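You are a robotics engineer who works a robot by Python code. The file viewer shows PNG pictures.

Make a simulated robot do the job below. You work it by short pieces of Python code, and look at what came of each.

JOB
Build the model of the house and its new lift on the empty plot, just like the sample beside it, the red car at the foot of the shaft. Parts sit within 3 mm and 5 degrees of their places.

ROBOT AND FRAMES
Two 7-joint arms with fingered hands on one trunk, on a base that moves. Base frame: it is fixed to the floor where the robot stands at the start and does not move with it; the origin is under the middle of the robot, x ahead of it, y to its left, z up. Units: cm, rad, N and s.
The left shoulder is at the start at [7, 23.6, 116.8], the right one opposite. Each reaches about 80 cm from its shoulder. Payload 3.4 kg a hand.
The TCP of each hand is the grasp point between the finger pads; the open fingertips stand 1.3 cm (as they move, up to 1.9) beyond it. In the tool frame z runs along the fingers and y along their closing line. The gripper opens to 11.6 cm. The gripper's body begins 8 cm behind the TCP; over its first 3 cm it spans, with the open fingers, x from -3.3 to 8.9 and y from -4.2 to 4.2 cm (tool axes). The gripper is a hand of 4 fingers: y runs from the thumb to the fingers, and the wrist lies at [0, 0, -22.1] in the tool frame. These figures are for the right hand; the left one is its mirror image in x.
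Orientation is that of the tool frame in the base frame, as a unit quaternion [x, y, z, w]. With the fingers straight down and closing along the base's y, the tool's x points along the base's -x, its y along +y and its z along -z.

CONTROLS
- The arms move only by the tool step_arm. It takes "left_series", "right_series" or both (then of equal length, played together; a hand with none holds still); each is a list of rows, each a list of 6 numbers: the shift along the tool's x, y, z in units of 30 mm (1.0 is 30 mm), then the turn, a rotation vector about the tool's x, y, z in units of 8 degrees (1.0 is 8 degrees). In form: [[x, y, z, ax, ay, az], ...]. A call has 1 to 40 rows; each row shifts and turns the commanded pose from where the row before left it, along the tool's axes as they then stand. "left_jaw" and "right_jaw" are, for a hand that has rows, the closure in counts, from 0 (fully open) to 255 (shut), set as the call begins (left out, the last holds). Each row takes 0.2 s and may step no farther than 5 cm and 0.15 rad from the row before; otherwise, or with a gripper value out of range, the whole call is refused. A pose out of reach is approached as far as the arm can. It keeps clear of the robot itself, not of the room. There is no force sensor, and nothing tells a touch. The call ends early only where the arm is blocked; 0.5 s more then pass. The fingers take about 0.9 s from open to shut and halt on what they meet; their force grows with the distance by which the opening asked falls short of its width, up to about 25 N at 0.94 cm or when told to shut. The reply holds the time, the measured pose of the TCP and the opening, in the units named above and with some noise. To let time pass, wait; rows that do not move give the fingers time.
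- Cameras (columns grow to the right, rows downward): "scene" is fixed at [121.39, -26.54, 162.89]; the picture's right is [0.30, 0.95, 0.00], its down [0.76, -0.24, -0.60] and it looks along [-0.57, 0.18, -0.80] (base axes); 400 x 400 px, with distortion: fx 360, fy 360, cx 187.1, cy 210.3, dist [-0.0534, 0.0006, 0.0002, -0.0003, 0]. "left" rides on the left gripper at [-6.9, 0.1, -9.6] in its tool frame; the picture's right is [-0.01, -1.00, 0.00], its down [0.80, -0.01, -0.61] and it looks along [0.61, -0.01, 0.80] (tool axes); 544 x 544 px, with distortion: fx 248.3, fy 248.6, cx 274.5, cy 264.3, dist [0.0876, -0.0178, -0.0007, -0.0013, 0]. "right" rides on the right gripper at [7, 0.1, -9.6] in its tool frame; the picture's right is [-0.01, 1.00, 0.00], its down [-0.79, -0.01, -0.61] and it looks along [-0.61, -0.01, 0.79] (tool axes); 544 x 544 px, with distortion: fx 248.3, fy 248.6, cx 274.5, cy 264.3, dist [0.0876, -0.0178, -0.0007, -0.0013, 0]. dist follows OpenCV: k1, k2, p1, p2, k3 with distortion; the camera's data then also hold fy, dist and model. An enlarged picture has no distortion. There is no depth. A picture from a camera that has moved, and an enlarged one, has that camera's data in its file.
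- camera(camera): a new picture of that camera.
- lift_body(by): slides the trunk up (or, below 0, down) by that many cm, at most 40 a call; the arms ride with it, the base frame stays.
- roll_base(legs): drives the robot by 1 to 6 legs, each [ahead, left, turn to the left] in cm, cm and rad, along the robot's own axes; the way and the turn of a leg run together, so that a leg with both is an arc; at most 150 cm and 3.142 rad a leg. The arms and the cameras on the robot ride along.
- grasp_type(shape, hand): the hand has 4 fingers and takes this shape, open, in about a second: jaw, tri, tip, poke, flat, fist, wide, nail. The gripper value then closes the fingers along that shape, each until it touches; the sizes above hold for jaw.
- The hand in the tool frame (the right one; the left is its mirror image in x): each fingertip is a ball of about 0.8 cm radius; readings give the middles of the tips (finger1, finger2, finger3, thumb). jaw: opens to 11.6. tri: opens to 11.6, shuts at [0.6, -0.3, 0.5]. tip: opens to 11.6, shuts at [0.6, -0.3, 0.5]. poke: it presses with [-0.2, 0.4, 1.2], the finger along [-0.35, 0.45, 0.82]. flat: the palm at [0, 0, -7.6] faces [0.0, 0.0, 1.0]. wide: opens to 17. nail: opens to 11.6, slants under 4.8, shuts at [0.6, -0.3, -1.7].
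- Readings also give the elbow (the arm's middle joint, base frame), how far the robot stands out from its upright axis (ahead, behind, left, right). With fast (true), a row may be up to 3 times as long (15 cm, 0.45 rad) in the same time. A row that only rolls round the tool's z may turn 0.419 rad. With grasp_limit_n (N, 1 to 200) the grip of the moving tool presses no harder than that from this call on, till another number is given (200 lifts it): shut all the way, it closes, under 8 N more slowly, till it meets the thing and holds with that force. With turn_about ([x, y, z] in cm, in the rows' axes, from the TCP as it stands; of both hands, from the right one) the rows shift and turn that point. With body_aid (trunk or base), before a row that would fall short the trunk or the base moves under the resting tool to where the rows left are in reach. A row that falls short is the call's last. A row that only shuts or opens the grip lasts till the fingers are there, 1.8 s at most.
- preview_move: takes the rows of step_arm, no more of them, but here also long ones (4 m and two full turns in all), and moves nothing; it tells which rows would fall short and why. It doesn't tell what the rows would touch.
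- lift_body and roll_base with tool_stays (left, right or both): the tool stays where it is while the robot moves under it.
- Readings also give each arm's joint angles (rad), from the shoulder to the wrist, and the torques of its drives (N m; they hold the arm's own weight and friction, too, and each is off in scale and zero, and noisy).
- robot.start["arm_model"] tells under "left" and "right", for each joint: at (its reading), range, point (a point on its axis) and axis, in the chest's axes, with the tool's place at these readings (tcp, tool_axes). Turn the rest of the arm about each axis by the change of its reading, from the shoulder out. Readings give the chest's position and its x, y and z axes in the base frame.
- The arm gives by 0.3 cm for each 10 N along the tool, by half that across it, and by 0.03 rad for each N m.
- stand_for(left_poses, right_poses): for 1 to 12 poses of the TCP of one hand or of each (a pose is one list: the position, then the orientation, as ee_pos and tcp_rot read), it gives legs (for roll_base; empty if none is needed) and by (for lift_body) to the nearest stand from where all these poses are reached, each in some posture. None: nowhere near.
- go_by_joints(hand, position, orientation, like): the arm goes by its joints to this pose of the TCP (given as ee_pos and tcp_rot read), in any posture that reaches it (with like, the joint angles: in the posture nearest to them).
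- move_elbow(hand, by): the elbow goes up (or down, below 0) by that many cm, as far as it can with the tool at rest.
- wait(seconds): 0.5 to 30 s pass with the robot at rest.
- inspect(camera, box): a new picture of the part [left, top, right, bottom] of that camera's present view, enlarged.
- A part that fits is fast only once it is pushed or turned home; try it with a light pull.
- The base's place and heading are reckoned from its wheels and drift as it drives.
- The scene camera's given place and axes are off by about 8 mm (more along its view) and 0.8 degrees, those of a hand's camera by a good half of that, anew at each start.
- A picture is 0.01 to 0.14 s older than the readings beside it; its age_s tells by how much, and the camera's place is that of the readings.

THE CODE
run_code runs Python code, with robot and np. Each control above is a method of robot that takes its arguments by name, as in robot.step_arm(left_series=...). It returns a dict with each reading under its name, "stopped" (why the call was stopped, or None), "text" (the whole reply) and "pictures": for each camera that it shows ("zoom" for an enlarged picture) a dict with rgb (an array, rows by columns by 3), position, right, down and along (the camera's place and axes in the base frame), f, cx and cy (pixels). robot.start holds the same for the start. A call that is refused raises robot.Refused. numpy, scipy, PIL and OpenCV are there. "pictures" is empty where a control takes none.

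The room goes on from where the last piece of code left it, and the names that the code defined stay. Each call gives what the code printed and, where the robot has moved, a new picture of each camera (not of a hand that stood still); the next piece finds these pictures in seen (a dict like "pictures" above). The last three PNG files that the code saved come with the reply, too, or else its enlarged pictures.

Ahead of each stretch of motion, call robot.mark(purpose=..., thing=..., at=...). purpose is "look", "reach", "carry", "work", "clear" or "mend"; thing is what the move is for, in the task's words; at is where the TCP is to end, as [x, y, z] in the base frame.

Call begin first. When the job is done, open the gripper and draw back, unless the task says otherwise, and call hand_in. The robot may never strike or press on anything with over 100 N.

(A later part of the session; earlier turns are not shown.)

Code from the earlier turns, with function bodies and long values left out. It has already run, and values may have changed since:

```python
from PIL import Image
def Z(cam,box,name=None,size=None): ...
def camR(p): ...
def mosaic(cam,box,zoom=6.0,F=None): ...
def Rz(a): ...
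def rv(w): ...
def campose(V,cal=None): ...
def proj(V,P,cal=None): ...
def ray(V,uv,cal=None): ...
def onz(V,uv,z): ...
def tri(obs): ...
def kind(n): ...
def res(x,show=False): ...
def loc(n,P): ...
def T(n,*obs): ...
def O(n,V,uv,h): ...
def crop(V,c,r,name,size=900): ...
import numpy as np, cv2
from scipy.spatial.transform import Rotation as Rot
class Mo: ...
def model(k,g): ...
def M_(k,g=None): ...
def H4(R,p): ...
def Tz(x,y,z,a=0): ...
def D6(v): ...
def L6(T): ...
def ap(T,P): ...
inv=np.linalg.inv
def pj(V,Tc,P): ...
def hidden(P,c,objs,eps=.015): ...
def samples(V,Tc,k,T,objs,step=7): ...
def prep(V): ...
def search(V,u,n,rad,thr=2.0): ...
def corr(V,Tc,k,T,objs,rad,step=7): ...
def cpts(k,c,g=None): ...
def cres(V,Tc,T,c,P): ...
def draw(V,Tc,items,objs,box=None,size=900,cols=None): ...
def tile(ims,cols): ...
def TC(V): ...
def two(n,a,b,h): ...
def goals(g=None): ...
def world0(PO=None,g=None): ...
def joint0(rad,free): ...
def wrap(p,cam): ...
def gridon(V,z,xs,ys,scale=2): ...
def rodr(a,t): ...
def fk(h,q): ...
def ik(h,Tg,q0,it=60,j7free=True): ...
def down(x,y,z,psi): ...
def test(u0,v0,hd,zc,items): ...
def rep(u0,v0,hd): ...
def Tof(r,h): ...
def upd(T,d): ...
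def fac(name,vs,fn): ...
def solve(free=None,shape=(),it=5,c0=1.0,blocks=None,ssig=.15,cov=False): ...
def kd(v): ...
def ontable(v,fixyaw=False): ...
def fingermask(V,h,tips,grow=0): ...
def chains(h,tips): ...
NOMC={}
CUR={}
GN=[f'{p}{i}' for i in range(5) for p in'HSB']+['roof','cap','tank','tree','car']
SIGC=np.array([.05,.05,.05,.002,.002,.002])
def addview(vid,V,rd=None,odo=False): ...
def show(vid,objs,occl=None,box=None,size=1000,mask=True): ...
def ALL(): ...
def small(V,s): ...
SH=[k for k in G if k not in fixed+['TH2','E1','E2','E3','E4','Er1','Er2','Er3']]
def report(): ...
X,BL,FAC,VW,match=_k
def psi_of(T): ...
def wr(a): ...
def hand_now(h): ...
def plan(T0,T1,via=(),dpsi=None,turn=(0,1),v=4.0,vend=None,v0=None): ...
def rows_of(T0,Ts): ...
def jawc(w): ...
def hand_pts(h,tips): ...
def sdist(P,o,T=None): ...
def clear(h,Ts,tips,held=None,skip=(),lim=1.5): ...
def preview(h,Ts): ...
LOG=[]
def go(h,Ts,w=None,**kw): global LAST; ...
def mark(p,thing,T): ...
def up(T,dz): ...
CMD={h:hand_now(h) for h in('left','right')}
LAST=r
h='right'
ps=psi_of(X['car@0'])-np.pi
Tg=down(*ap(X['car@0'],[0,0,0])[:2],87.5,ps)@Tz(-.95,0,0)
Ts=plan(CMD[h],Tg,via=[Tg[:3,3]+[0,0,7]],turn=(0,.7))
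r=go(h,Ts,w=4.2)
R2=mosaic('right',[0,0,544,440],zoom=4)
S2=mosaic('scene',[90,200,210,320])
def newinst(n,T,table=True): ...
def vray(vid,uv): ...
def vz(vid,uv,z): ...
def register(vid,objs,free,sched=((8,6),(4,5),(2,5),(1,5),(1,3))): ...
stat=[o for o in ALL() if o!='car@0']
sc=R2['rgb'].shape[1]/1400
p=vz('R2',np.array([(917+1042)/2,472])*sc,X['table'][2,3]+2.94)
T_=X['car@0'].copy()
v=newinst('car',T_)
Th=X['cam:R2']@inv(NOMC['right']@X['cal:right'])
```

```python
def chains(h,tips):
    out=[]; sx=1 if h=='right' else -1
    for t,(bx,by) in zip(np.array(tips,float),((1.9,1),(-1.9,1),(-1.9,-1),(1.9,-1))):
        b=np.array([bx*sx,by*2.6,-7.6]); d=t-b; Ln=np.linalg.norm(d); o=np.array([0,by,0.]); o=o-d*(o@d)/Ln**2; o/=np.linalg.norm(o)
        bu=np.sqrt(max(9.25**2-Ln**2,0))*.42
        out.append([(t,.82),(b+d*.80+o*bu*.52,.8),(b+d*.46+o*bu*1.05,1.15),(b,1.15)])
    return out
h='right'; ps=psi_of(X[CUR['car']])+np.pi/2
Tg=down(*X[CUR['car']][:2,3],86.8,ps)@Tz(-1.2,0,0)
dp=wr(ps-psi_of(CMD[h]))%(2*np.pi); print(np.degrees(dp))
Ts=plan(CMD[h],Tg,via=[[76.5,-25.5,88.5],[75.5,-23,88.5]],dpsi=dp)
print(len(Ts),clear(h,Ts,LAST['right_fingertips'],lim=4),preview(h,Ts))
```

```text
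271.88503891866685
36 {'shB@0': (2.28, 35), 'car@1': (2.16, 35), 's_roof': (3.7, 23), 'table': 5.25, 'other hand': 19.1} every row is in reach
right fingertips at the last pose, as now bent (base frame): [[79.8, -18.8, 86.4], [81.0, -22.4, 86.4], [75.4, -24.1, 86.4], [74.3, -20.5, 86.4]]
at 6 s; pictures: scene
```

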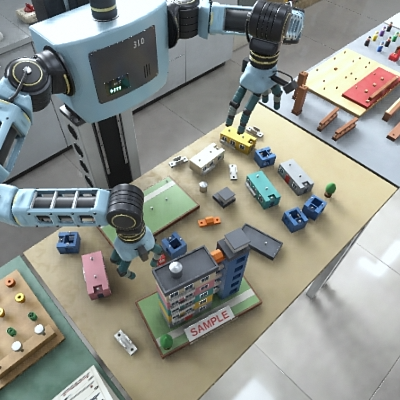

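```python
mark('reach','red car',Tg)
r=go(h,Ts,w=3.2); print(r['right_fingertips'])
VN=[2]
def addhand(h,box=(0,0,544,440),zoom=4):
    VN[0]+=1; vid=h[0].upper()+str(VN[0]); V=mosaic(h,list(box),zoom=zoom); VW[vid]=V; V['var']='cam:'+vid
    V['rd']={k:v for k,v in LAST.items() if k!='pictures'}; V['cmd']=CMD[h].copy()
    Nc=H4(V['R'],V['pos']); Nr=Tof(LAST,h)@NOMC[h]; N=Nc@D6(L6(inv(Nc)@Nr)/2); V['N']=N; V['Nc']=Nc; V['Nr']=Nr
    X[V['var']]=N@X['cal:'+h]; fac(V['var'],[V['var'],'cal:'+h],lambda T,C:L6(inv(N@C)@T)/[.075,.075,.075,.002,.002,.002])
    V['mask']=fingermask(V,h,LAST[h+'_fingertips'],.08)
    for k in VW:
        if k!=vid:
            for s_ in('sm','sm2','sm4','sm8'): VW[k].pop(s_,None)
    return vid
def vhand(vid): h=VW[vid]['cam']; return X['cam:'+vid]@inv(NOMC[h]@X['cal:'+h])
def cmp(vid):
    V=VW[vid]; h=V['cam']; Th=vhand(vid)
    for nm,T_ in(('cmd',V['cmd']),('camN',V['Nc']@inv(NOMC[h])),('read',V['Nr']@inv(NOMC[h]))): print(vid,'vision -',nm,(Th[:3,3]-T_[:3,3]).round(2),np.degrees(Rot.from_matrix(Th[:3,:3]@T_[:3,:3].T).as_rotvec()).round(2))
vid=addhand('right'); register(vid,ALL(),['cam:'+vid]); sd=solve(shape=SH,it=4,cov=True); match(vid,ALL(),3); solve(shape=SH,it=3); report(); cmp(vid)
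Image.fromarray(show(vid,ALL(),box=[0,0,*VW[vid]['rgb'].shape[1::-1]],size=1100)).save('a.png')
```

```text
t 14.0 rows 36 stopped None width 3.2 | cam-cmd [-0.048  0.127  0.059] [0.14 0.11 0.15] | read-cam [ 0.01 -0.01 -0.01] q [ 1.23  0.93 -1.41  1.92 -1.8   1.52 -2.03] chest 117.04
[[1.84, 2.4, 0.34], [-1.93, 2.44, 0.45], [-1.86, -2.42, 0.38], [1.85, -2.36, 0.55]]
{'L': 10.894, 'W': 4.934, 'H': 3.748, 'nx': 3.861, 'nw': 1.051, 'nd': 0.79, 'p1': -3.566, 'p2': 1.595, 'p3': 4.665, 'pr': 0.293, 'ph': 0.682, 'SL': 4.944, 'SW': 4.548, 'hc': 0.592, 'hw': 1.276, 'snx': -0.889, 'sp': 1.74, 'spr': 0.216, 'sp3': -1.685, 'sph': 0.742, 'wx': 1.046, 'wz0': 1.102, 'wz1': 3.069, 'PL': 25.803, 'PW': 13.883, 'PH': 1.597, 'hx': -3.489, 'sx': 7.463, 'tx': -11.22, 'ty': -5.444, 'ry0': -4.955, 'ry1': -3.184, 'BL': 6.034, 'BW': 1.92, 'BT': 0.722, 'bh': 2.282, 'bhr': 0.337, 'RL': 2.647, 'RH': 1.959, 'RT': 0.273, 'OL': 2.054, 'OH1': 1.615, 'OH2': 2.117, 'CW': 2.158, 'CH': 2.944, 'CKr': 0.591, 'CKH': 4.339, 'FL': 11.503, 'FW': 5.525, 'FH': 1.561, 'Fr': 0.372, 'Fz': 0.957, 'Fp': -1.965, 'MH': 1.374, 'Mc': 0.609, 'Mw': 1.661, 'Mr': 1.925, 'MH2': 3.262, 'MH3': 3.262, 'TR': 1.176, 'TH': 2.591, 'ER': 1.072, 'EH': 0.912}
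table 80.138 odo [ 0.892 -0.509 -0.001 -0.     0.     0.002]
left [-0.25  -0.414 -0.536 -0.002  0.003  0.003]
right [-0.23  -0.408 -0.536 -0.001 -0.    -0.011]
S0 0.19 
R0 0.22 [ 0.109  0.018  0.093 -0.071 -0.031  0.054]
L0 0.21 [ 0.101  0.03   0.078 -0.083  0.109 -0.035]
R1 0.24 [ 0.165  0.047  0.121  0.003  0.177 -0.006]
L1 0.23 [ 0.205 -0.034 -0.053  0.063  0.127  0.13 ]
R2 0.24 [-0.012 -0.03  -0.079  0.03   0.047 -0.173]
S2 None 
R3 0.26 [-0.06   0.023 -0.058 -0.022 -0.085  0.035]
R3 vision - cmd [-0.12  0.11  0.12] [0.1  0.04 0.12]
R3 vision - camN [-0.07 -0.02  0.06] [-0.05 -0.07 -0.03]
R3 vision - read [-0.07 -0.    0.07] [ 0.01  0.11 -0.06]
at 14 s; pictures: scene, right, a.png
```

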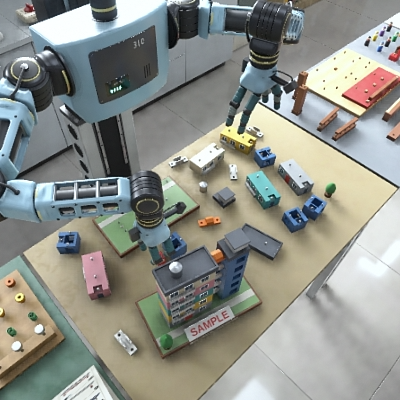

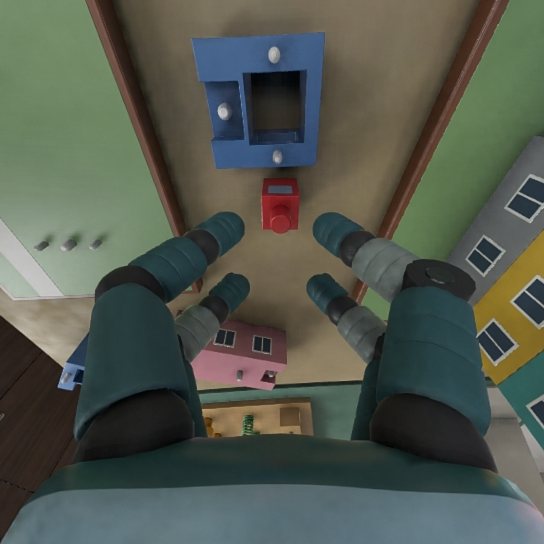

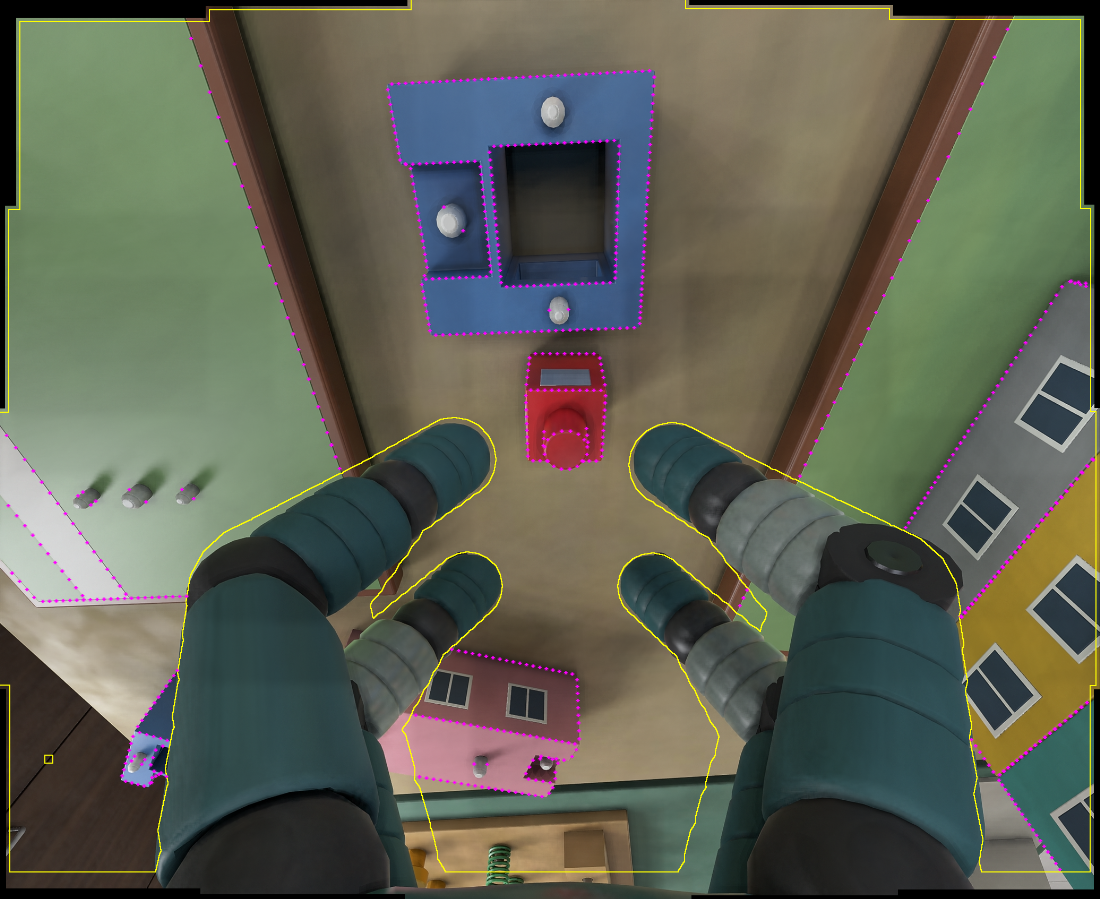

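```python
def tocmd(vid,Tdes):
    "commanded pose that should bring the true hand to Tdes"
    V=VW[vid]; Th=vhand(vid); T_=Tdes.copy(); T_[:3,3]-=Th[:3,3]-V['cmd'][:3,3]; T_[:3,:3]=(Th[:3,:3]@V['cmd'][:3,:3].T).T@Tdes[:3,:3]; return T_
def tips_at(h,w): sx=1 if h=='right' else -1; y=w/2+.8; return [[1.9*sx,y,.5],[-1.9*sx,y,.5],[-1.9*sx,-y,.5],[1.9*sx,-y,.5]]
c_=X[CUR['car']]; print(c_[:3,3],np.degrees(psi_of(c_)))
Tg=tocmd(vid,down(*c_[:2,3],c_[2,3]+2.2+.45,psi_of(c_)+np.pi/2)@Tz(-1.88,0,0))
Ts=plan(CMD[h],Tg,via=[Tg[:3,3]+[0,0,2.5]],v=1.6)
print(clear(h,Ts,LAST['right_fingertips']))
mark('reach','red car',Tg)
go(h,Ts); r=go(h,[CMD[h]],w=0); print(r['right_fingertips'])
```

```text
[ 77.441 -20.431  80.137] 17.60274191313047
{'car@1': (0.38, 4), 'table': 1.16, 'other hand': 19.2}
t 15.5 rows 5 stopped None width 3.2 | cam-cmd [-0.093  0.007  0.138] [0.16 0.16 0.22] | read-cam [-0.02  0.15 -0.01] q [ 1.16  0.94 -1.45  1.87 -1.87  1.44 -2.07] chest 117.04
t 16.8 rows 1 stopped None width 1.41 | cam-cmd [-0.079 -0.013  0.138] [0.17 0.12 0.21] | read-cam [-0.03  0.15 -0.01] q [ 1.16  0.94 -1.45  1.87 -1.87  1.44 -2.07] chest 117.04
[[1.88, 1.98, 0.49], [-1.91, 1.01, 0.5], [-1.83, -1.02, 0.5], [1.88, -1.78, 0.57]]
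at 17 s; pictures: scene, right
```

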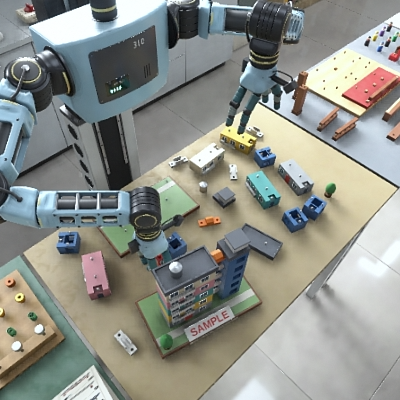

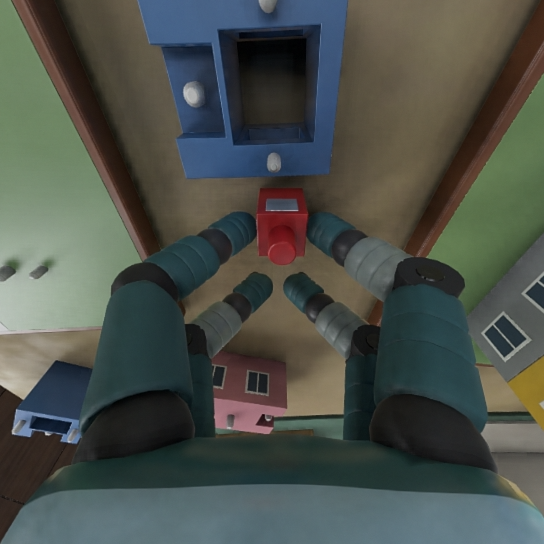

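```python
def goalT(g):
    return X[CUR['plot']]@goals()[GN.index(g)][1]
HELD={}
def take(h,n,vid):
    "note the part as held, from its place on the table and the present hand pose"
    V=VW[vid]; Th=CMD[h].copy(); Th[:3,3]+=vhand(vid)[:3,3]-V['cmd'][:3,3]; HELD[h]=(n,inv(Th)@X[CUR[n]])
def flat(T_): return down(*T_[:3,3],psi_of(T_))
def measure(h,box=(0,0,544,440),coarse=True,glob=True):
    vid=addhand(h,box); n=HELD[h][0] if h in HELD else None
    if n: v=newinst(n,X['cam:'+vid]@inv(NOMC[h]@X['cal:'+h])@HELD[h][1],table=False)
    stat=[o for o in ALL() if not any(o==CUR[q[0]] for q in HELD.values())]
    register(vid,stat,['cam:'+vid])
    if n:
        X[v]=vhand(vid)@HELD[h][1]; T0=X[v].copy(); fac('p:'+v,[v],lambda T,T0=T0:L6(inv(T0)@T)/[.5,.5,.5,.1,.1,.1 if n not in('tank','tree') else .002])
        register(vid,[v],[v],sched=((8,5),(4,5),(2,5),(1,5),(1,3)) if coarse else ((2,5),(1,5),(1,3)))
    if glob: solve(it=2)
    cmp(vid)
    if n:
        rel=inv(vhand(vid))@X[v]; print('in-hand change',L6(inv(HELD[h][1])@rel)*[1,1,1,57.3,57.3,57.3],'n',len(BL[vid,v]['r']),'of',BL[vid,v]['c']['tot'],'med',np.median(np.abs(BL[vid,v]['r'])).round(2)); HELD[h]=(n,rel)
    return vid
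def err(n,Tg_): e=L6(inv(Tg_)@X[CUR[n]])*[1,1,1,57.3,57.3,57.3]; print(n,'vs goal (cm, deg)',e); return e
take('right','car',vid)
Gc=goalT('car')@Tz(0,0,0,np.pi/2)
Tg=flat(up(Gc,1.35)@inv(HELD[h][1])); print(np.degrees(psi_of(Tg)),Tg[:3,3])
Ts=plan(CMD[h],Tg,via=[CMD[h][:3,3]+[0,0,4.5],Tg[:3,3]+[0,0,2.5]],turn=(.2,.9),v=3,v0=1,vend=1)
print(clear(h,Ts,LAST['right_fingertips'],held=(CUR['car'],HELD[h][1])),preview(h,Ts))
mark('carry','red car',Tg); go(h,Ts)
vid=measure(h); err('car',Gc)
Image.fromarray(show(vid,ALL(),box=[400,200,1600,1300],size=1000)).save('a.png')
```

```text
110.65486740137005 [ 65.477 -29.421  85.74 ]
{'held-plot@0': (0.81, 9), 'table': 1.27, 'other hand': 19.9} every row is in reach
right fingertips at the last pose, as now bent (base frame): [[66.6, -26.8, 85.3], [67.0, -30.8, 85.3], [65.1, -31.5, 85.3], [63.0, -28.2, 85.3]]
t 19.3 rows 10 stopped None width 1.1 | cam-cmd [-0.198 -0.15   0.17 ] [0.33 0.29 0.19] | read-cam [ 0.04  0.18 -0.06] q [ 1.08  1.32 -1.46  2.49 -1.93  1.45 -1.88] chest 117.04
R4 vision - cmd [-0.11 -0.02  0.17] [0.36 0.22 0.15]
R4 vision - camN [0.09 0.13 0.  ] [ 0.03 -0.07 -0.04]
R4 vision - read [ 0.05 -0.05  0.06] [-0.02  0.07  0.03]
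in-hand change [ 0.122  0.016  0.029 -0.103  2.709  0.199] n 163 of 163 med 0.31
car vs goal (cm, deg) [0.007 0.061 1.569 0.415 2.794 0.362]
at 19 s; pictures: scene, right, a.png
```

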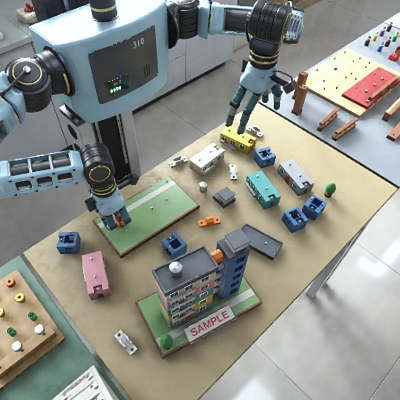

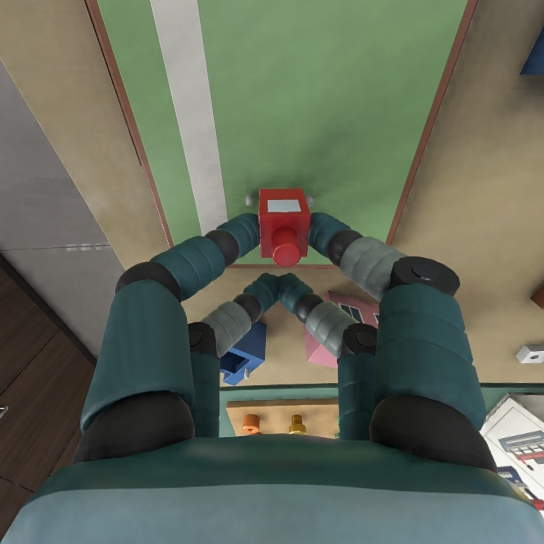

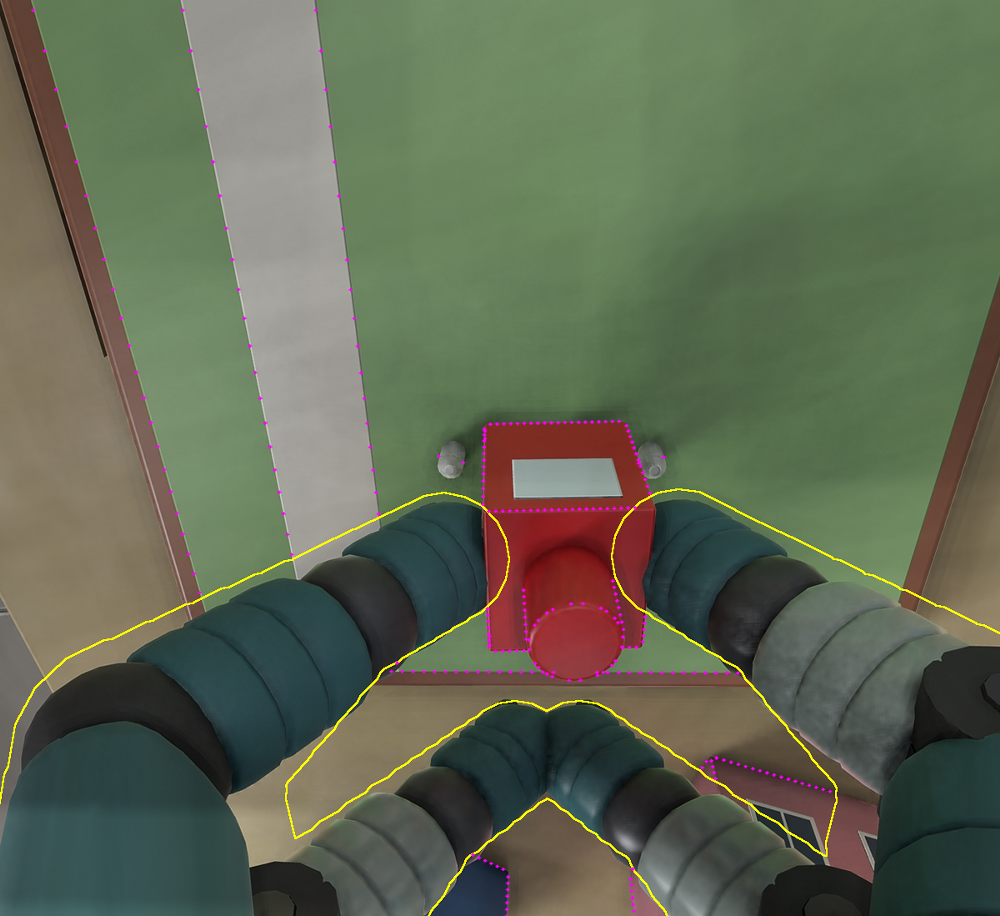

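```python
def delta(n,Tg_,tilt=0.):
    To=X[CUR[n]]; w=Rot.from_matrix(Tg_[:3,:3]@To[:3,:3].T).as_rotvec(); w[:2]*=tilt
    if n in('tank','tree'): w[2]=0
    R=rv(w); return H4(R,Tg_[:3,3]-R@To[:3,3])
def insert_path(h,Tg_,press=.15,tilt=0.,first=1.0):
    n=HELD[h][0]; Ts_=delta(n,Tg_,tilt)@CMD[h]; z0=CMD[h][2,3]-Ts_[2,3]; z1=min(first,z0)
    zs=[(z0+z1)/2,z1]+list(np.linspace(z1,-press,int(np.ceil((z1+press)/.25))+1)[1:])
    return [up(Ts_,z) for z in zs],Ts_
Ts,SEAT=insert_path(h,Gc,press=.15)
mark('carry','red car',Ts[-1]); r=go(h,Ts); print(r['right_fingertips'],r['right_joint torques'],LOG[-2]['r']['right_joint torques'])
vid=measure(h); err('car',Gc)
Image.fromarray(show(vid,ALL(),box=[600,400,1400,1200],size=800,mask=False)).save('a.png')
```

```text
t 21.0 rows 7 stopped None width 1.11 | cam-cmd [-0.186 -0.034  0.256] [0.27 0.04 0.16] | read-cam [0.12 0.13 0.03] q [ 1.05  1.3  -1.48  2.46 -1.98  1.42 -1.87] chest 116.91
[[1.92, 1.8, 0.38], [-1.89, 0.56, 0.4], [-1.92, -0.52, 0.42], [1.85, -1.45, 0.39]] [6.29, 4.21, 5.29, 2.69, -0.33, -0.43, 0.19] [6.84, 4.4, 5.82, 2.65, -0.14, -0.24, 0.17]
R5 vision - cmd [-0.12  0.05  0.33] [0.25 0.08 0.21]
R5 vision - camN [0.06 0.09 0.08] [-0.02  0.04  0.05]
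R5 vision - read [-0.05 -0.04  0.04] [-0.07  0.02 -0.02]
in-hand change [-0.016 -0.     0.048 -0.343 -0.171 -0.345] n 162 of 163 med 0.38
car vs goal (cm, deg) [-0.003  0.064  0.054 -0.082  2.531 -0.282]
at 21 s; pictures: scene, right, a.png
```

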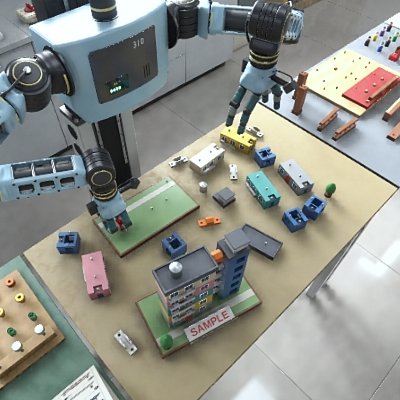

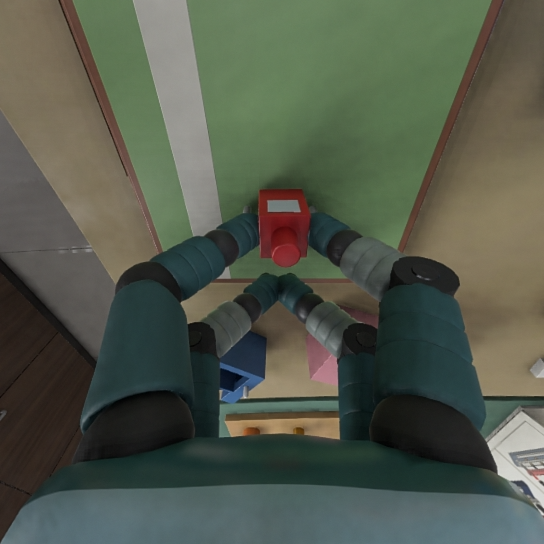

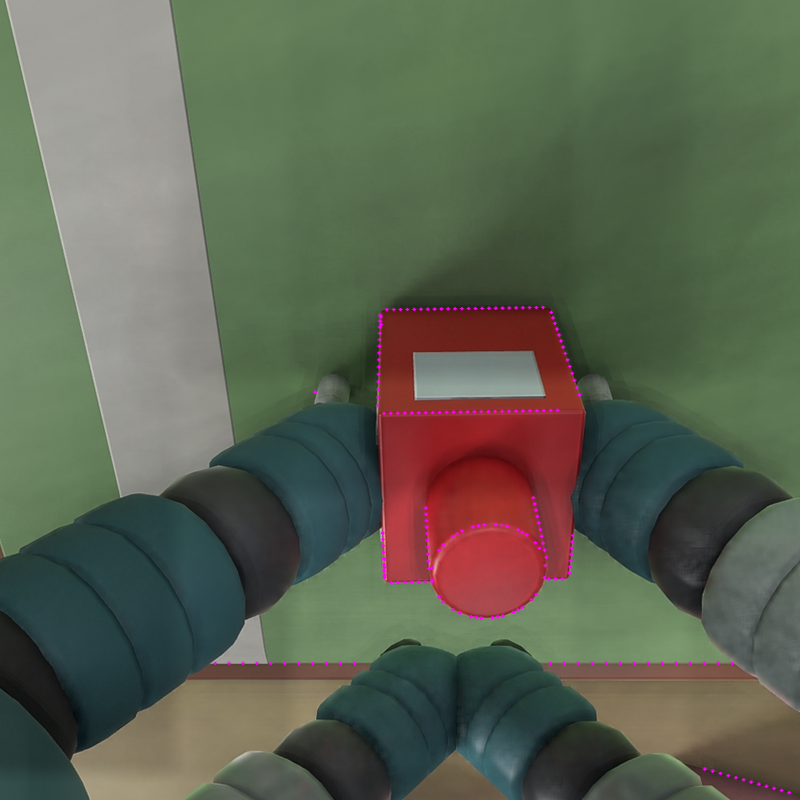

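```python
mark('work','red car',up(SEAT,.2))
r=go(h,[up(SEAT,-.3),up(SEAT,-.4),up(SEAT,-.4),up(SEAT,-.4),up(SEAT,-.1),up(SEAT,.2)]); print(r['right_fingertips'],r['right_joint torques'])
vid=measure(h,coarse=False); err('car',Gc)
```

```text
t 22.7 rows 6 stopped None width 1.12 | cam-cmd [-0.226  0.054  0.019] [0.08 0.27 0.15] | read-cam [ 0.11  0.04 -0.02] q [ 1.05  1.29 -1.48  2.46 -1.98  1.43 -1.87] chest 116.9
[[1.92, 1.71, 0.43], [-1.89, 0.56, 0.4], [-1.92, -0.52, 0.42], [1.89, -1.46, 0.45]] [7.8, 4.16, 6.58, 3.04, -0.81, -0.6, 0.28]
R6 vision - cmd [-0.09  0.09  0.09] [0.12 0.22 0.28]
R6 vision - camN [0.14 0.04 0.07] [ 0.04 -0.06  0.14]
R6 vision - read [ 0.02 -0.    0.09] [-0.1   0.09 -0.04]
in-hand change [-0.025 -0.057 -0.118  0.345 -0.646  0.179] n 154 of 154 med 0.47
car vs goal (cm, deg) [ 0.004  0.029  0.038  0.191  2.059 -0.039]
at 23 s; pictures: scene, 287_zoom.png, 288_zoom.png, 289_zoom.png
```

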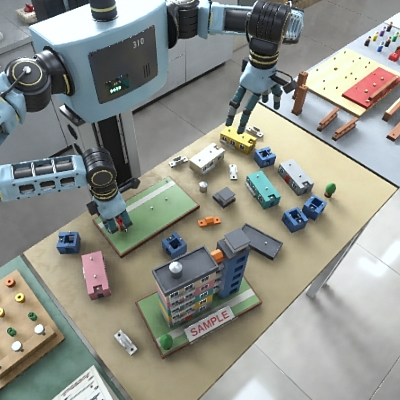

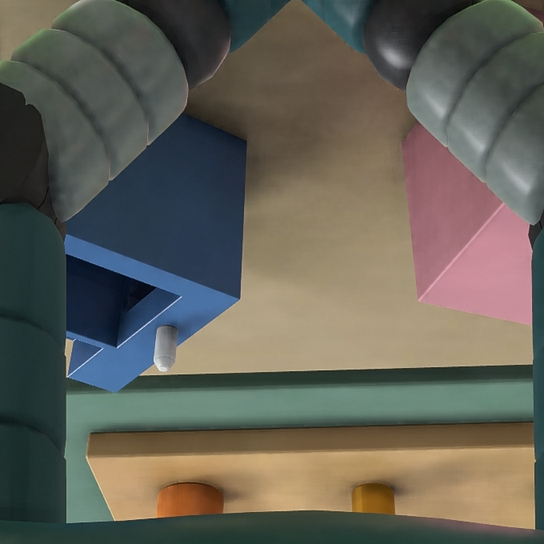

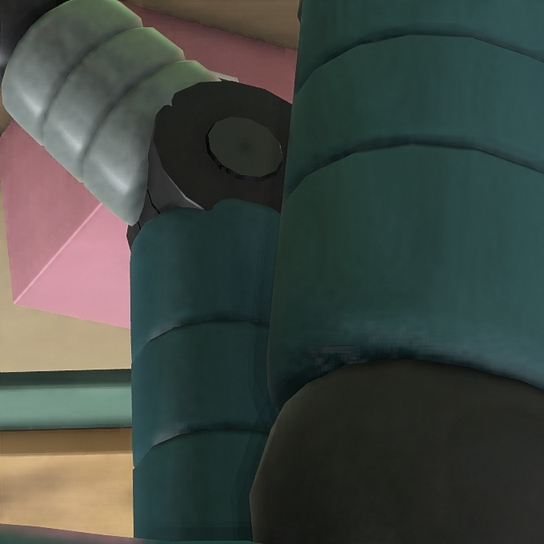

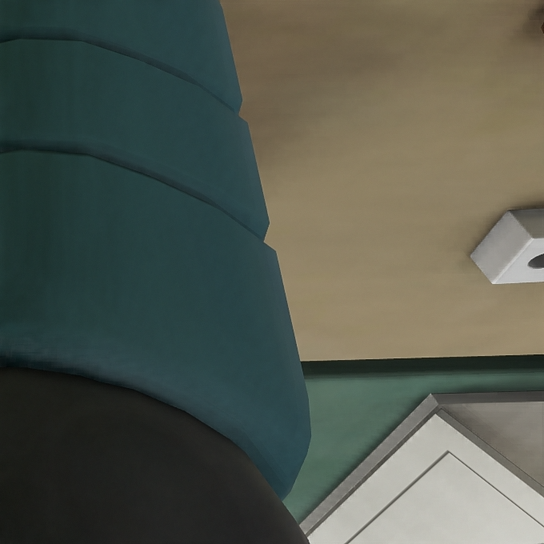

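```python
def setdown(h,Tg_):
    n=HELD.pop(h)[0]; T_=X[CUR[n]]; v=newinst(n,T_,table=False); T0=T_.copy()
    fac('p:'+v,[v],lambda T,T0=T0:L6(inv(T0)@T)/[.3,.3,.3,.05,.05,.05 if n not in('tank','tree') else .002]); return v
mark('clear','red car',up(CMD[h],3.5))
r=robot.grasp_type(shape='jaw',hand='right'); setdown(h,Gc)
r=robot.lift_body(by=3.5); LAST=r
for k in CMD: CMD[k]=up(CMD[k],3.5); print(k,Tof(r,k)[:3,3]-CMD[k][:3,3],hand_now(k)[:3,3]-CMD[k][:3,3])
print(r['chest position'],r['stopped'])
o=X['shB@0']; Tg=down(*o[:2,3],o[2,3]+7.0,psi_of(o))@Tz(.1,0,0)
Ts=plan(CMD[h],Tg,via=[CMD[h][:3,3]+[1,1,3],Tg[:3,3]+[-1,-1,3]],turn=(.1,.95))
print(len(Ts),clear(h,Ts,tips_at(h,11.6),lim=3),clear(h,Ts,tips_at(h,6),lim=3),preview(h,Ts))
Image.fromarray(Z('scene',[85,190,150,255])['rgb']).save('a.png')
```

```text
left [ 0.153 -0.065 -0.05 ] [ 0.207  0.011 -0.015]
right [-0.081  0.085  0.099] [-0.106  0.118  0.122]
[29.26, -21.77, 120.08] None
14 {'table': 5.68, 'other hand': 16.4} {'shB@0': (2.25, 13), 'car@5': (2.66, 1), 'table': 5.68, 'other hand': 16.4} every row is in reach
right fingertips at the last pose, as now bent (base frame): [[79.0, -21.2, 86.7], [75.5, -22.5, 86.7], [71.0, -10.1, 86.8], [74.4, -8.8, 86.8]]
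at 25 s; pictures: scene, right, left, a.png
```

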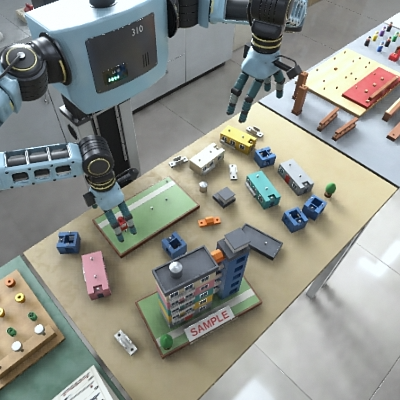

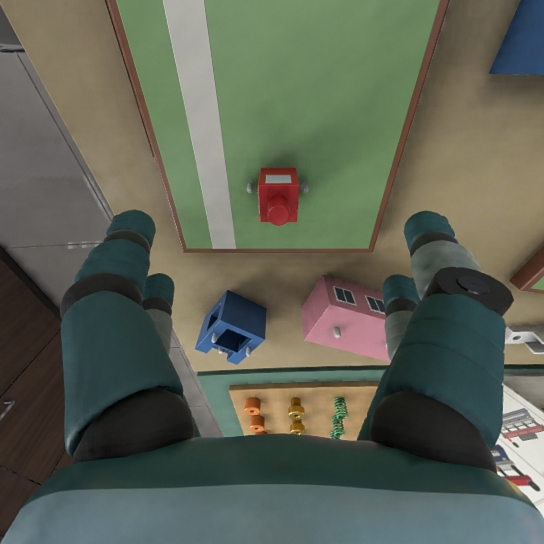

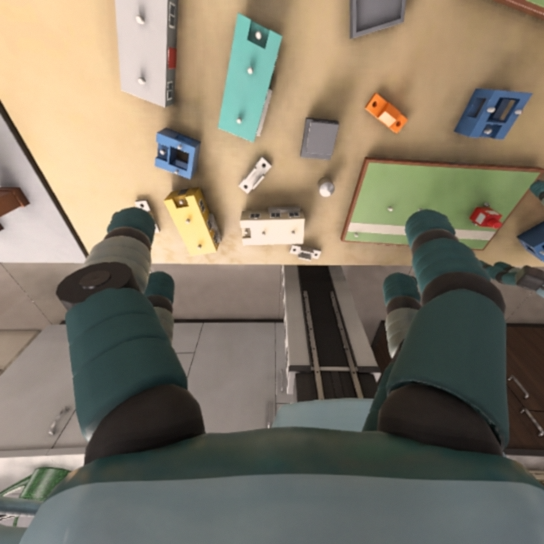

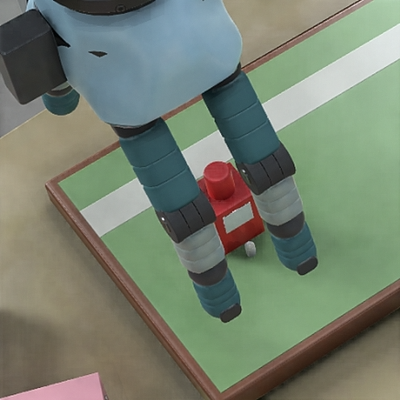

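```python
def check(vid,names,sched=((2,5),(1,5),(1,3))):
    vs=[CUR[n] for n in names]; register(vid,vs,vs,sched=sched)
def pic(vid,objs=None,size=700,name='a.png',box=None):
    Image.fromarray(show(vid,objs or ALL(),size=size,mask=False,box=box)).save(name)
def look(h,names=(),box=(0,0,544,440)):
    "hand view; the named parts are refitted, the rest fix the camera"
    vid=addhand(h,box); vs=[CUR[n] for n in names]
    stat=[o for o in ALL() if o not in vs and not any(o==CUR[q[0]] for q in HELD.values())]
    register(vid,stat,['cam:'+vid]); old={v:X[v].copy() for v in vs}
    if vs: register(vid,vs,vs,sched=((4,5),(2,5),(1,5),(1,3)))
    solve(it=2); cmp(vid)
    for v in vs:
        b=BL.get((vid,v)); print(v,'moved',L6(inv(old[v])@X[v])*[1,1,1,57.3,57.3,57.3],*((len(b['r']),'of',b['c']['tot'],'med',np.median(np.abs(b['r'])).round(2)) if b else ('unseen',)))
    return vid
vid=look('right',['car']); err('car',Gc)
mark('reach','blue shaft ring',Tg); go(h,Ts,w=6.0)
vid=look('right',['shB']); pic(vid,['shB@0'],500)
```

```text
R7 vision - cmd [-0.06  0.12  0.06] [0.2  0.12 0.27]
R7 vision - camN [ 0.05 -0.   -0.07] [ 0.07  0.05 -0.02]
R7 vision - read [ 0.03  0.03 -0.04] [-0.12  0.06  0.04]
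car@5 moved [-0.007  0.023 -0.087 -0.039 -1.97   0.252] 148 of 148 med 0.31
car vs goal (cm, deg) [-0.006  0.052 -0.049  0.155  0.089  0.211]
t 28.3 rows 14 stopped None width 5.93 | cam-cmd [-0.075  0.188  0.092] [ 0.22 -0.06  0.17] | read-cam [ 0.05 -0.18  0.11] q [ 1.12  0.72 -1.38  1.83 -1.92  1.54 -0.4 ] chest 120.37
R8 vision - cmd [-0.14  0.07  0.1 ] [ 0.15 -0.01  0.23]
R8 vision - camN [-0.07 -0.12  0.01] [-0.08  0.05  0.06]
R8 vision - read [-0.12  0.06 -0.1 ] [ 0.03 -0.03  0.  ]
shB@0 moved [ 0.023 -0.016 -0.006  0.    -0.004 -0.02 ] 381 of 381 med 0.41
at 28 s; pictures: scene, right, a.png
```

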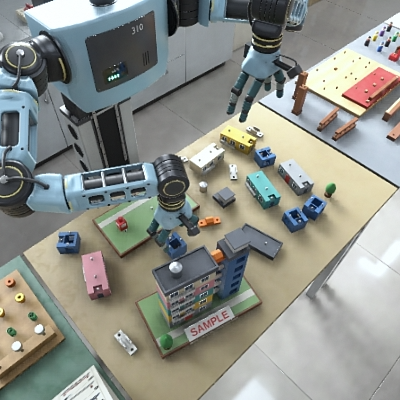

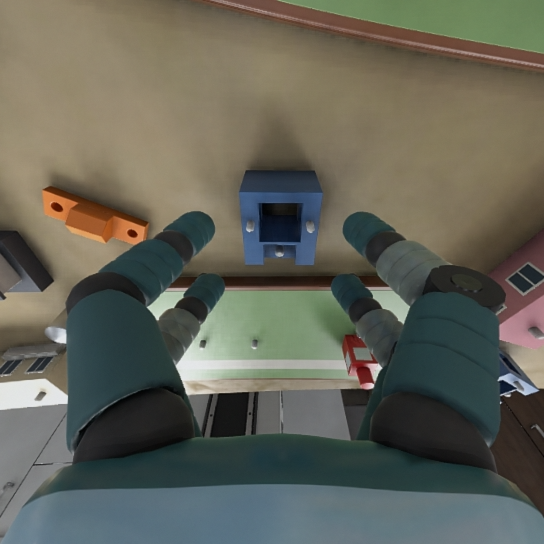

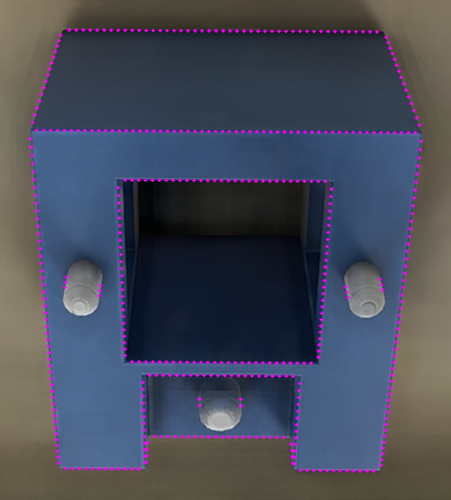

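```python
THING={'sh':'blue shaft ring','b':'white bridge','ob':'orange top bridge','cap':'machine room on the shaft','tank':'water tank','roof':'roof','tree':'tree','car':'red car'}
def thing(n): return THING.get(n) or (THING['sh'] if n.startswith('sh') else THING['b'] if n in('b1','b2','b3','b4') else n+' storey')
def grasp_pose(h,n,flip=0.,dx=0.,z=2.8,pinch=False,tilt=0.):
    o=X[CUR[n]]; c=ap(o,[dx,0,z]); T_=down(*c,psi_of(o)+flip); sx=1 if h=='right' else -1
    return T_@D6(np.array([0,0,0,0,-sx*tilt,0]))@Tz(-1.88*sx*pinch,0,-.47)
def pick(h,n,vid,Tdes,lim=None):
    Tg=tocmd(vid,Tdes); dz=CMD[h][2,3]-Tg[2,3]
    Ts=plan(CMD[h],Tg,via=[Tg[:3,3]+[0,0,dz*.65]],turn=(0,.5),v=1.8,vend=.8)
    c=clear(h,Ts,LAST[h+'_fingertips'],lim=1.0); print(c)
    assert min(v[0] if isinstance(v,tuple) else v for v in c.values())>.02
    mark('reach',thing(n),Tg); go(h,Ts); r=go(h,[CMD[h]],w=0,**({'grasp_limit_n':lim} if lim else {})); print(r[h+'_fingertips']); take(h,n,vid)
def carry_path(h,Tg_,hover,lift,over,dpsi=None,mid=(),turn=(.15,.9),v=3.5,off=np.array([-.11,.09,.11])):
    T1=up(Tg_,hover)@inv(HELD[h][1]); T1[:3,3]-=OFF[h]
    via=[CMD[h][:3,3]+[0,0,lift],*mid,T1[:3,3]+[0,0,over]]
    Ts=plan(CMD[h],T1,via=via,dpsi=dpsi,turn=turn,v=v,v0=1,vend=1)
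    print(len(Ts),'psi',np.degrees(psi_of(T1)).round(1),T1[:3,3],clear(h,Ts,LAST[h+'_fingertips'],held=(CUR[HELD[h][0]],HELD[h][1]),lim=2),preview(h,Ts).split('\n'+h+' fingertips')[0])
    return Ts
OFF={'right':np.array([-.11,.09,.11]),'left':np.zeros(3)}
pick(h,'shB',vid,grasp_pose(h,'shB',dx=.1,z=2.8))
Gs=goalT('S0'); Ts=carry_path(h,Gs,3.5,lift=9,over=4.5)
Image.fromarray(seen['scene']['rgb'][:8,:8]).save('a.png')
```

```text
{'shB@0': (0.58, 4), 'table': 1.74, 'other hand': 16.4}
t 29.6 rows 5 stopped None width 5.93 | cam-cmd [-0.116  0.223  0.17 ] [ 0.2   0.22 -0.09] | read-cam [ 0.11 -0.03  0.12] q [ 1.07  0.7  -1.42  1.77 -1.98  1.47 -0.41] chest 120.37
t 31.3 rows 1 stopped None width 4.03 | cam-cmd [-0.127  0.214  0.14 ] [ 0.21  0.22 -0.09] | read-cam [ 0.1  -0.03  0.13] q [ 1.07  0.7  -1.42  1.77 -1.98  1.47 -0.41] chest 120.37
[[1.92, 2.83, 0.47], [-1.9, 2.81, 0.4], [-1.99, -2.7, 0.45], [1.95, -2.75, 0.38]]
17 psi -69.5 [ 64.707 -27.315  88.378] {'held-car@5': (1.07, 16), 'table': 2.01, 'other hand': 16.6} every row is in reach
at 31 s; pictures: scene, right, a.png
```

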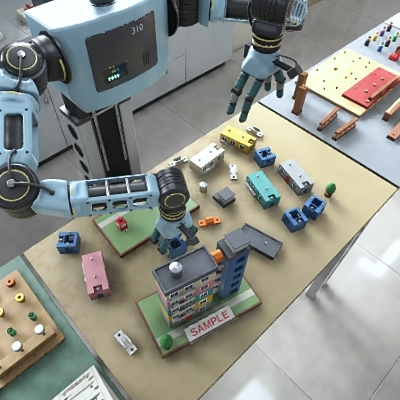

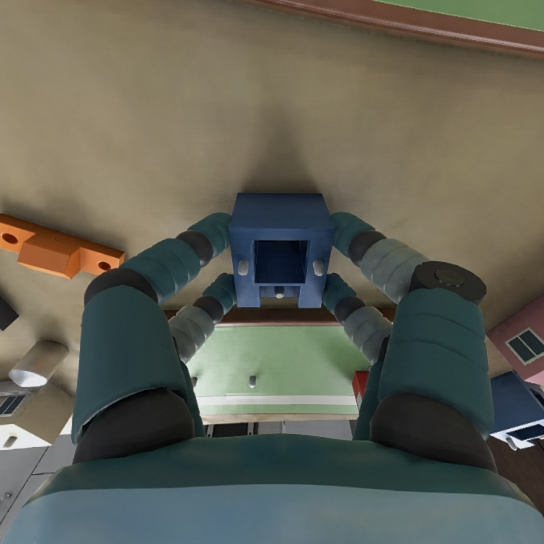

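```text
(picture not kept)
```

```python
def carry_path(h,Tg_,hover,lift,over,dpsi=None,mid=(),turn=(.15,.85),v=3.5,straight=1.0):
    T1=up(Tg_,hover)@inv(HELD[h][1]); T1[:3,3]-=OFF[h]
    via=[CMD[h][:3,3]+[0,0,.3],CMD[h][:3,3]+[0,0,lift],*mid,T1[:3,3]+[0,0,over],T1[:3,3]+[0,0,min(straight,over*.4)*.3]]
    Ts=plan(CMD[h],T1,via=via,dpsi=dpsi,turn=turn,v=v,v0=1,vend=.9)
    print(len(Ts),'psi',np.degrees(psi_of(T1)).round(1),T1[:3,3],clear(h,Ts,LAST[h+'_fingertips'],held=(CUR[HELD[h][0]],HELD[h][1]),lim=2),preview(h,Ts).split('\n'+h+' fingertips')[0])
    return Ts
Ts=carry_path(h,Gs,3.5,lift=8.5,over=3.8)
print(np.array([(T_[:3,3]-Ts[-1][:3,3]) for T_ in Ts[-7:]]))
mark('carry',thing('shB'),Ts[-1]); go(h,Ts)
vid=measure(h); err('shB',Gs); pic(vid,[CUR['shB'],CUR['car']],600)
```

```text
18 psi -69.5 [ 64.707 -27.315  88.378] {'held-car@5': (1.07, 17), 'table': 2.01, 'other hand': 16.3} every row is in reach
[[3.945 4.271 3.621]
 [2.949 3.193 3.578]
 [1.749 1.893 3.419]
 [0.278 0.301 2.75 ]
 [0.    0.    1.106]
 [0.    0.    0.287]
 [0.    0.    0.   ]]
t 35.3 rows 18 stopped None width 4.02 | cam-cmd [-0.038  0.36   0.125] [-0.21 -0.04  0.13] | read-cam [ 0.02 -0.   -0.03] q [ 0.86  1.17 -1.26  2.45 -2.01  1.55  1.32] chest 120.56
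R9 vision - cmd [-0.05  0.39  0.08] [-0.22  0.04  0.15]
R9 vision - camN [-0.01  0.03 -0.04] [-0.01  0.09  0.02]
R9 vision - read [-0.04  0.03 -0.01] [-0.07 -0.04 -0.02]
in-hand change [ 0.117 -0.072 -0.087  0.672 -0.975 -1.016] n 378 of 379 med 0.28
shB vs goal (cm, deg) [-0.128  0.079  3.388  0.555 -1.166 -0.864]
at 35 s; pictures: scene, right, a.png
```

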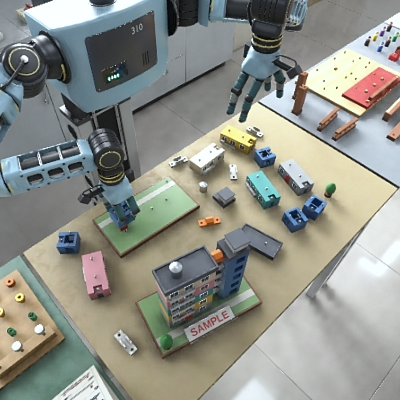

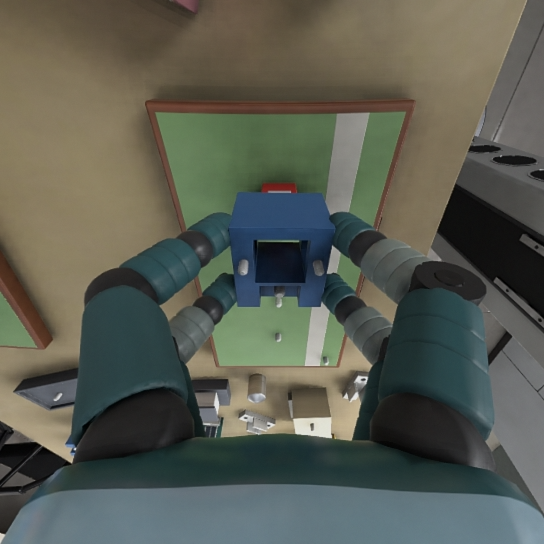

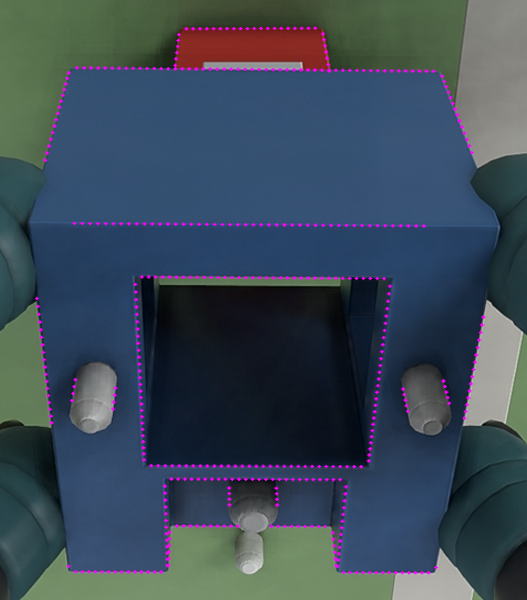

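```python
def approach(h,Tg_,z,tilt=1.,aim=(0,0)):
    n=HELD[h][0]; Ts_=delta(n,Tg_@Tz(*aim,0),tilt)@CMD[h]; z0=CMD[h][2,3]-Ts_[2,3]
    k=max(2,int(np.ceil((z0-z)/.6))); return [up(Ts_,zz) for zz in np.linspace(z0,z,k+1)[1:]],Ts_
Ts,SEAT=approach(h,Gs,3.08); go(h,Ts)
vid=measure(h,coarse=False); err('shB',Gs); print(L6(inv(Gs)@X[CUR['car']])[:3]); pic(vid,[CUR['shB'],CUR['car']],100)
```

```text
t 36.1 rows 2 stopped None width 4.02 | cam-cmd [-0.088  0.369  0.031] [ 0.12 -0.09  0.16] | read-cam [ 0.01 -0.22  0.01] q [ 0.84  1.2  -1.25  2.45 -2.    1.51  1.28] chest 120.56
R10 vision - cmd [-0.08  0.34  0.06] [ 0.13 -0.14  0.15]
R10 vision - camN [ 0.   -0.03  0.03] [ 0.01 -0.05 -0.01]
R10 vision - read [-0.01  0.19  0.02] [-0.02  0.    0.02]
in-hand change [-0.009  0.004 -0.008  0.031 -0.031 -0.021] n 380 of 380 med 0.28
shB vs goal (cm, deg) [ 0.008 -0.021  3.043  0.319  0.231 -0.023]
[ 0.571  0.046 -0.024]
at 36 s; pictures: scene, right, a.png
```

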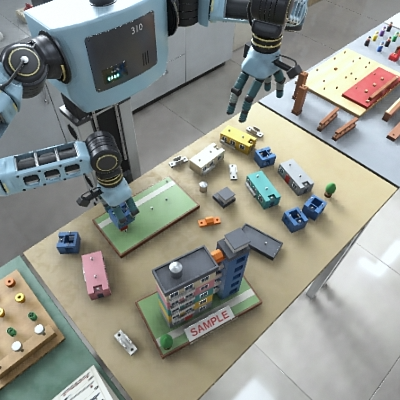

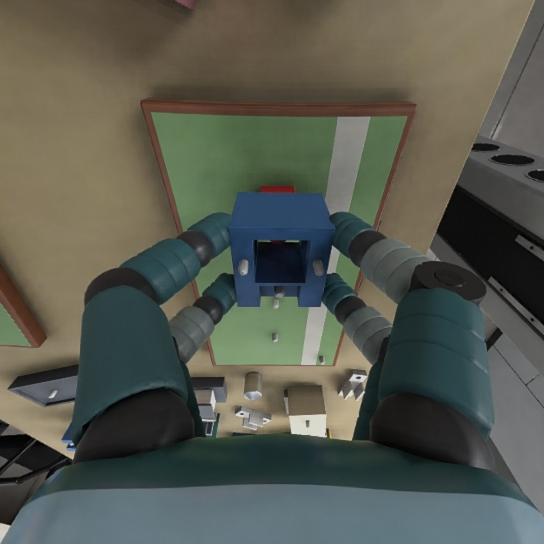

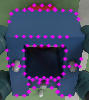

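```python
def insert_path(h,Tg_,press=.2,tilt=0.,first=.95,aim=(0,0)):
    n=HELD[h][0]; Ts_=delta(n,Tg_@Tz(*aim,0),tilt)@CMD[h]; z0=CMD[h][2,3]-Ts_[2,3]; z1=min(first,z0)
    zs=list(np.linspace(z0,z1,max(2,int(np.ceil((z0-z1)/.55)))+1)[1:])+list(np.linspace(z1,-press,int(np.ceil((z1+press)/.25))+1)[1:])
    return [up(Ts_,z) for z in zs],Ts_
Ts,SEAT=insert_path(h,Gs,aim=(-.01,.01)); mark('carry',thing('shB'),Ts[-1]); r=go(h,Ts); print(r['right_joint torques'])
vid=measure(h,coarse=True); err('shB',Gs); pic(vid,[CUR['shB']],500)
```

```text
t 38.3 rows 9 stopped None width 4.03 | cam-cmd [0.05  0.314 0.246] [ 0.05 -0.29  0.25] | read-cam [-0.13  0.04  0.09] q [ 0.79  1.18 -1.3   2.39 -2.09  1.45  1.26] chest 120.57
[6.95, 4.47, 5.6, 4.06, -0.23, -0.11, 0.22]
R11 vision - cmd [-0.04  0.33  0.25] [ 0.09 -0.15  0.16]
R11 vision - camN [-0.09  0.01  0.  ] [ 0.04  0.14 -0.09]
R11 vision - read [ 0.04 -0.02 -0.08] [-0.07 -0.01  0.05]
in-hand change [ 0.003  0.006  0.006 -0.302 -0.095  0.099] n 378 of 378 med 0.29
shB vs goal (cm, deg) [ 0.019  0.052 -0.009  0.013  0.092  0.104]
at 38 s; pictures: scene, right, a.png
```

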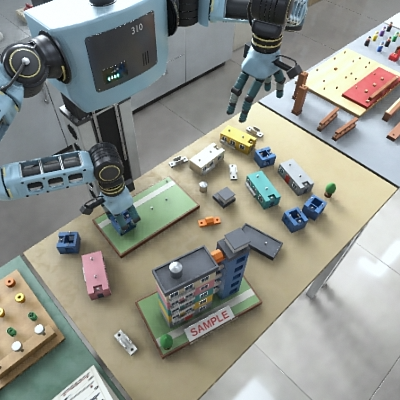

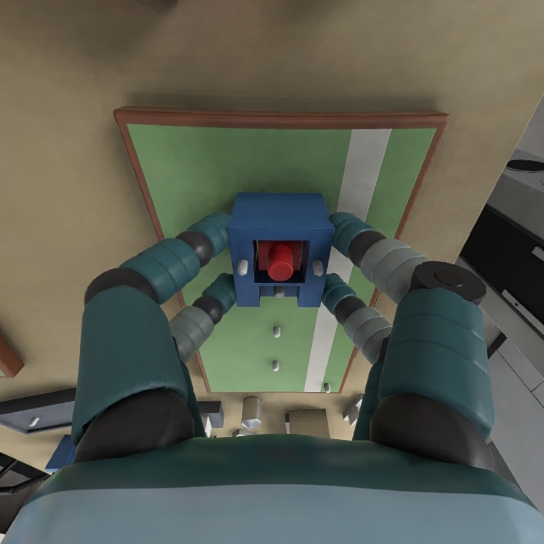

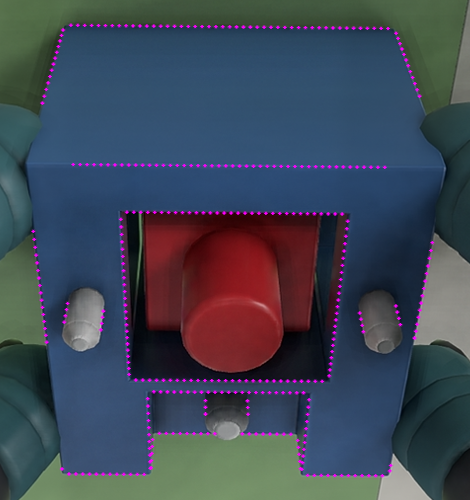

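```python
mark('work',thing('shB'),up(SEAT,.35))
r=go(h,[up(SEAT,-.35),up(SEAT,-.45),up(SEAT,-.45),up(SEAT,-.45),up(SEAT,-.1),up(SEAT,.2),up(SEAT,.35)]); print(r['right_joint torques'])
vid=measure(h,coarse=True); err('shB',Gs); pic(vid,[CUR['shB']],400)
```

```text
t 40.0 rows 7 stopped None width 4.03 | cam-cmd [-0.08   0.282  0.089] [ 0.12 -0.2   0.11] | read-cam [-0.02 -0.09  0.01] q [ 0.79  1.18 -1.3   2.4  -2.08  1.46  1.27] chest 120.56
[8.27, 4.42, 5.95, 4.59, 0.06, 0.0, 0.19]
R12 vision - cmd [-0.09  0.29  0.08] [ 0.13 -0.14  0.15]
R12 vision - camN [-0.01  0.01 -0.  ] [0.01 0.06 0.04]
R12 vision - read [ 0.01  0.1  -0.02] [-0.03  0.    0.05]
in-hand change [-0.012  0.002 -0.    -0.221  0.196  0.112] n 379 of 379 med 0.28
shB vs goal (cm, deg) [ 0.025 -0.004  0.378 -0.202  0.331  0.212]
at 40 s; pictures: scene, right, a.png
```

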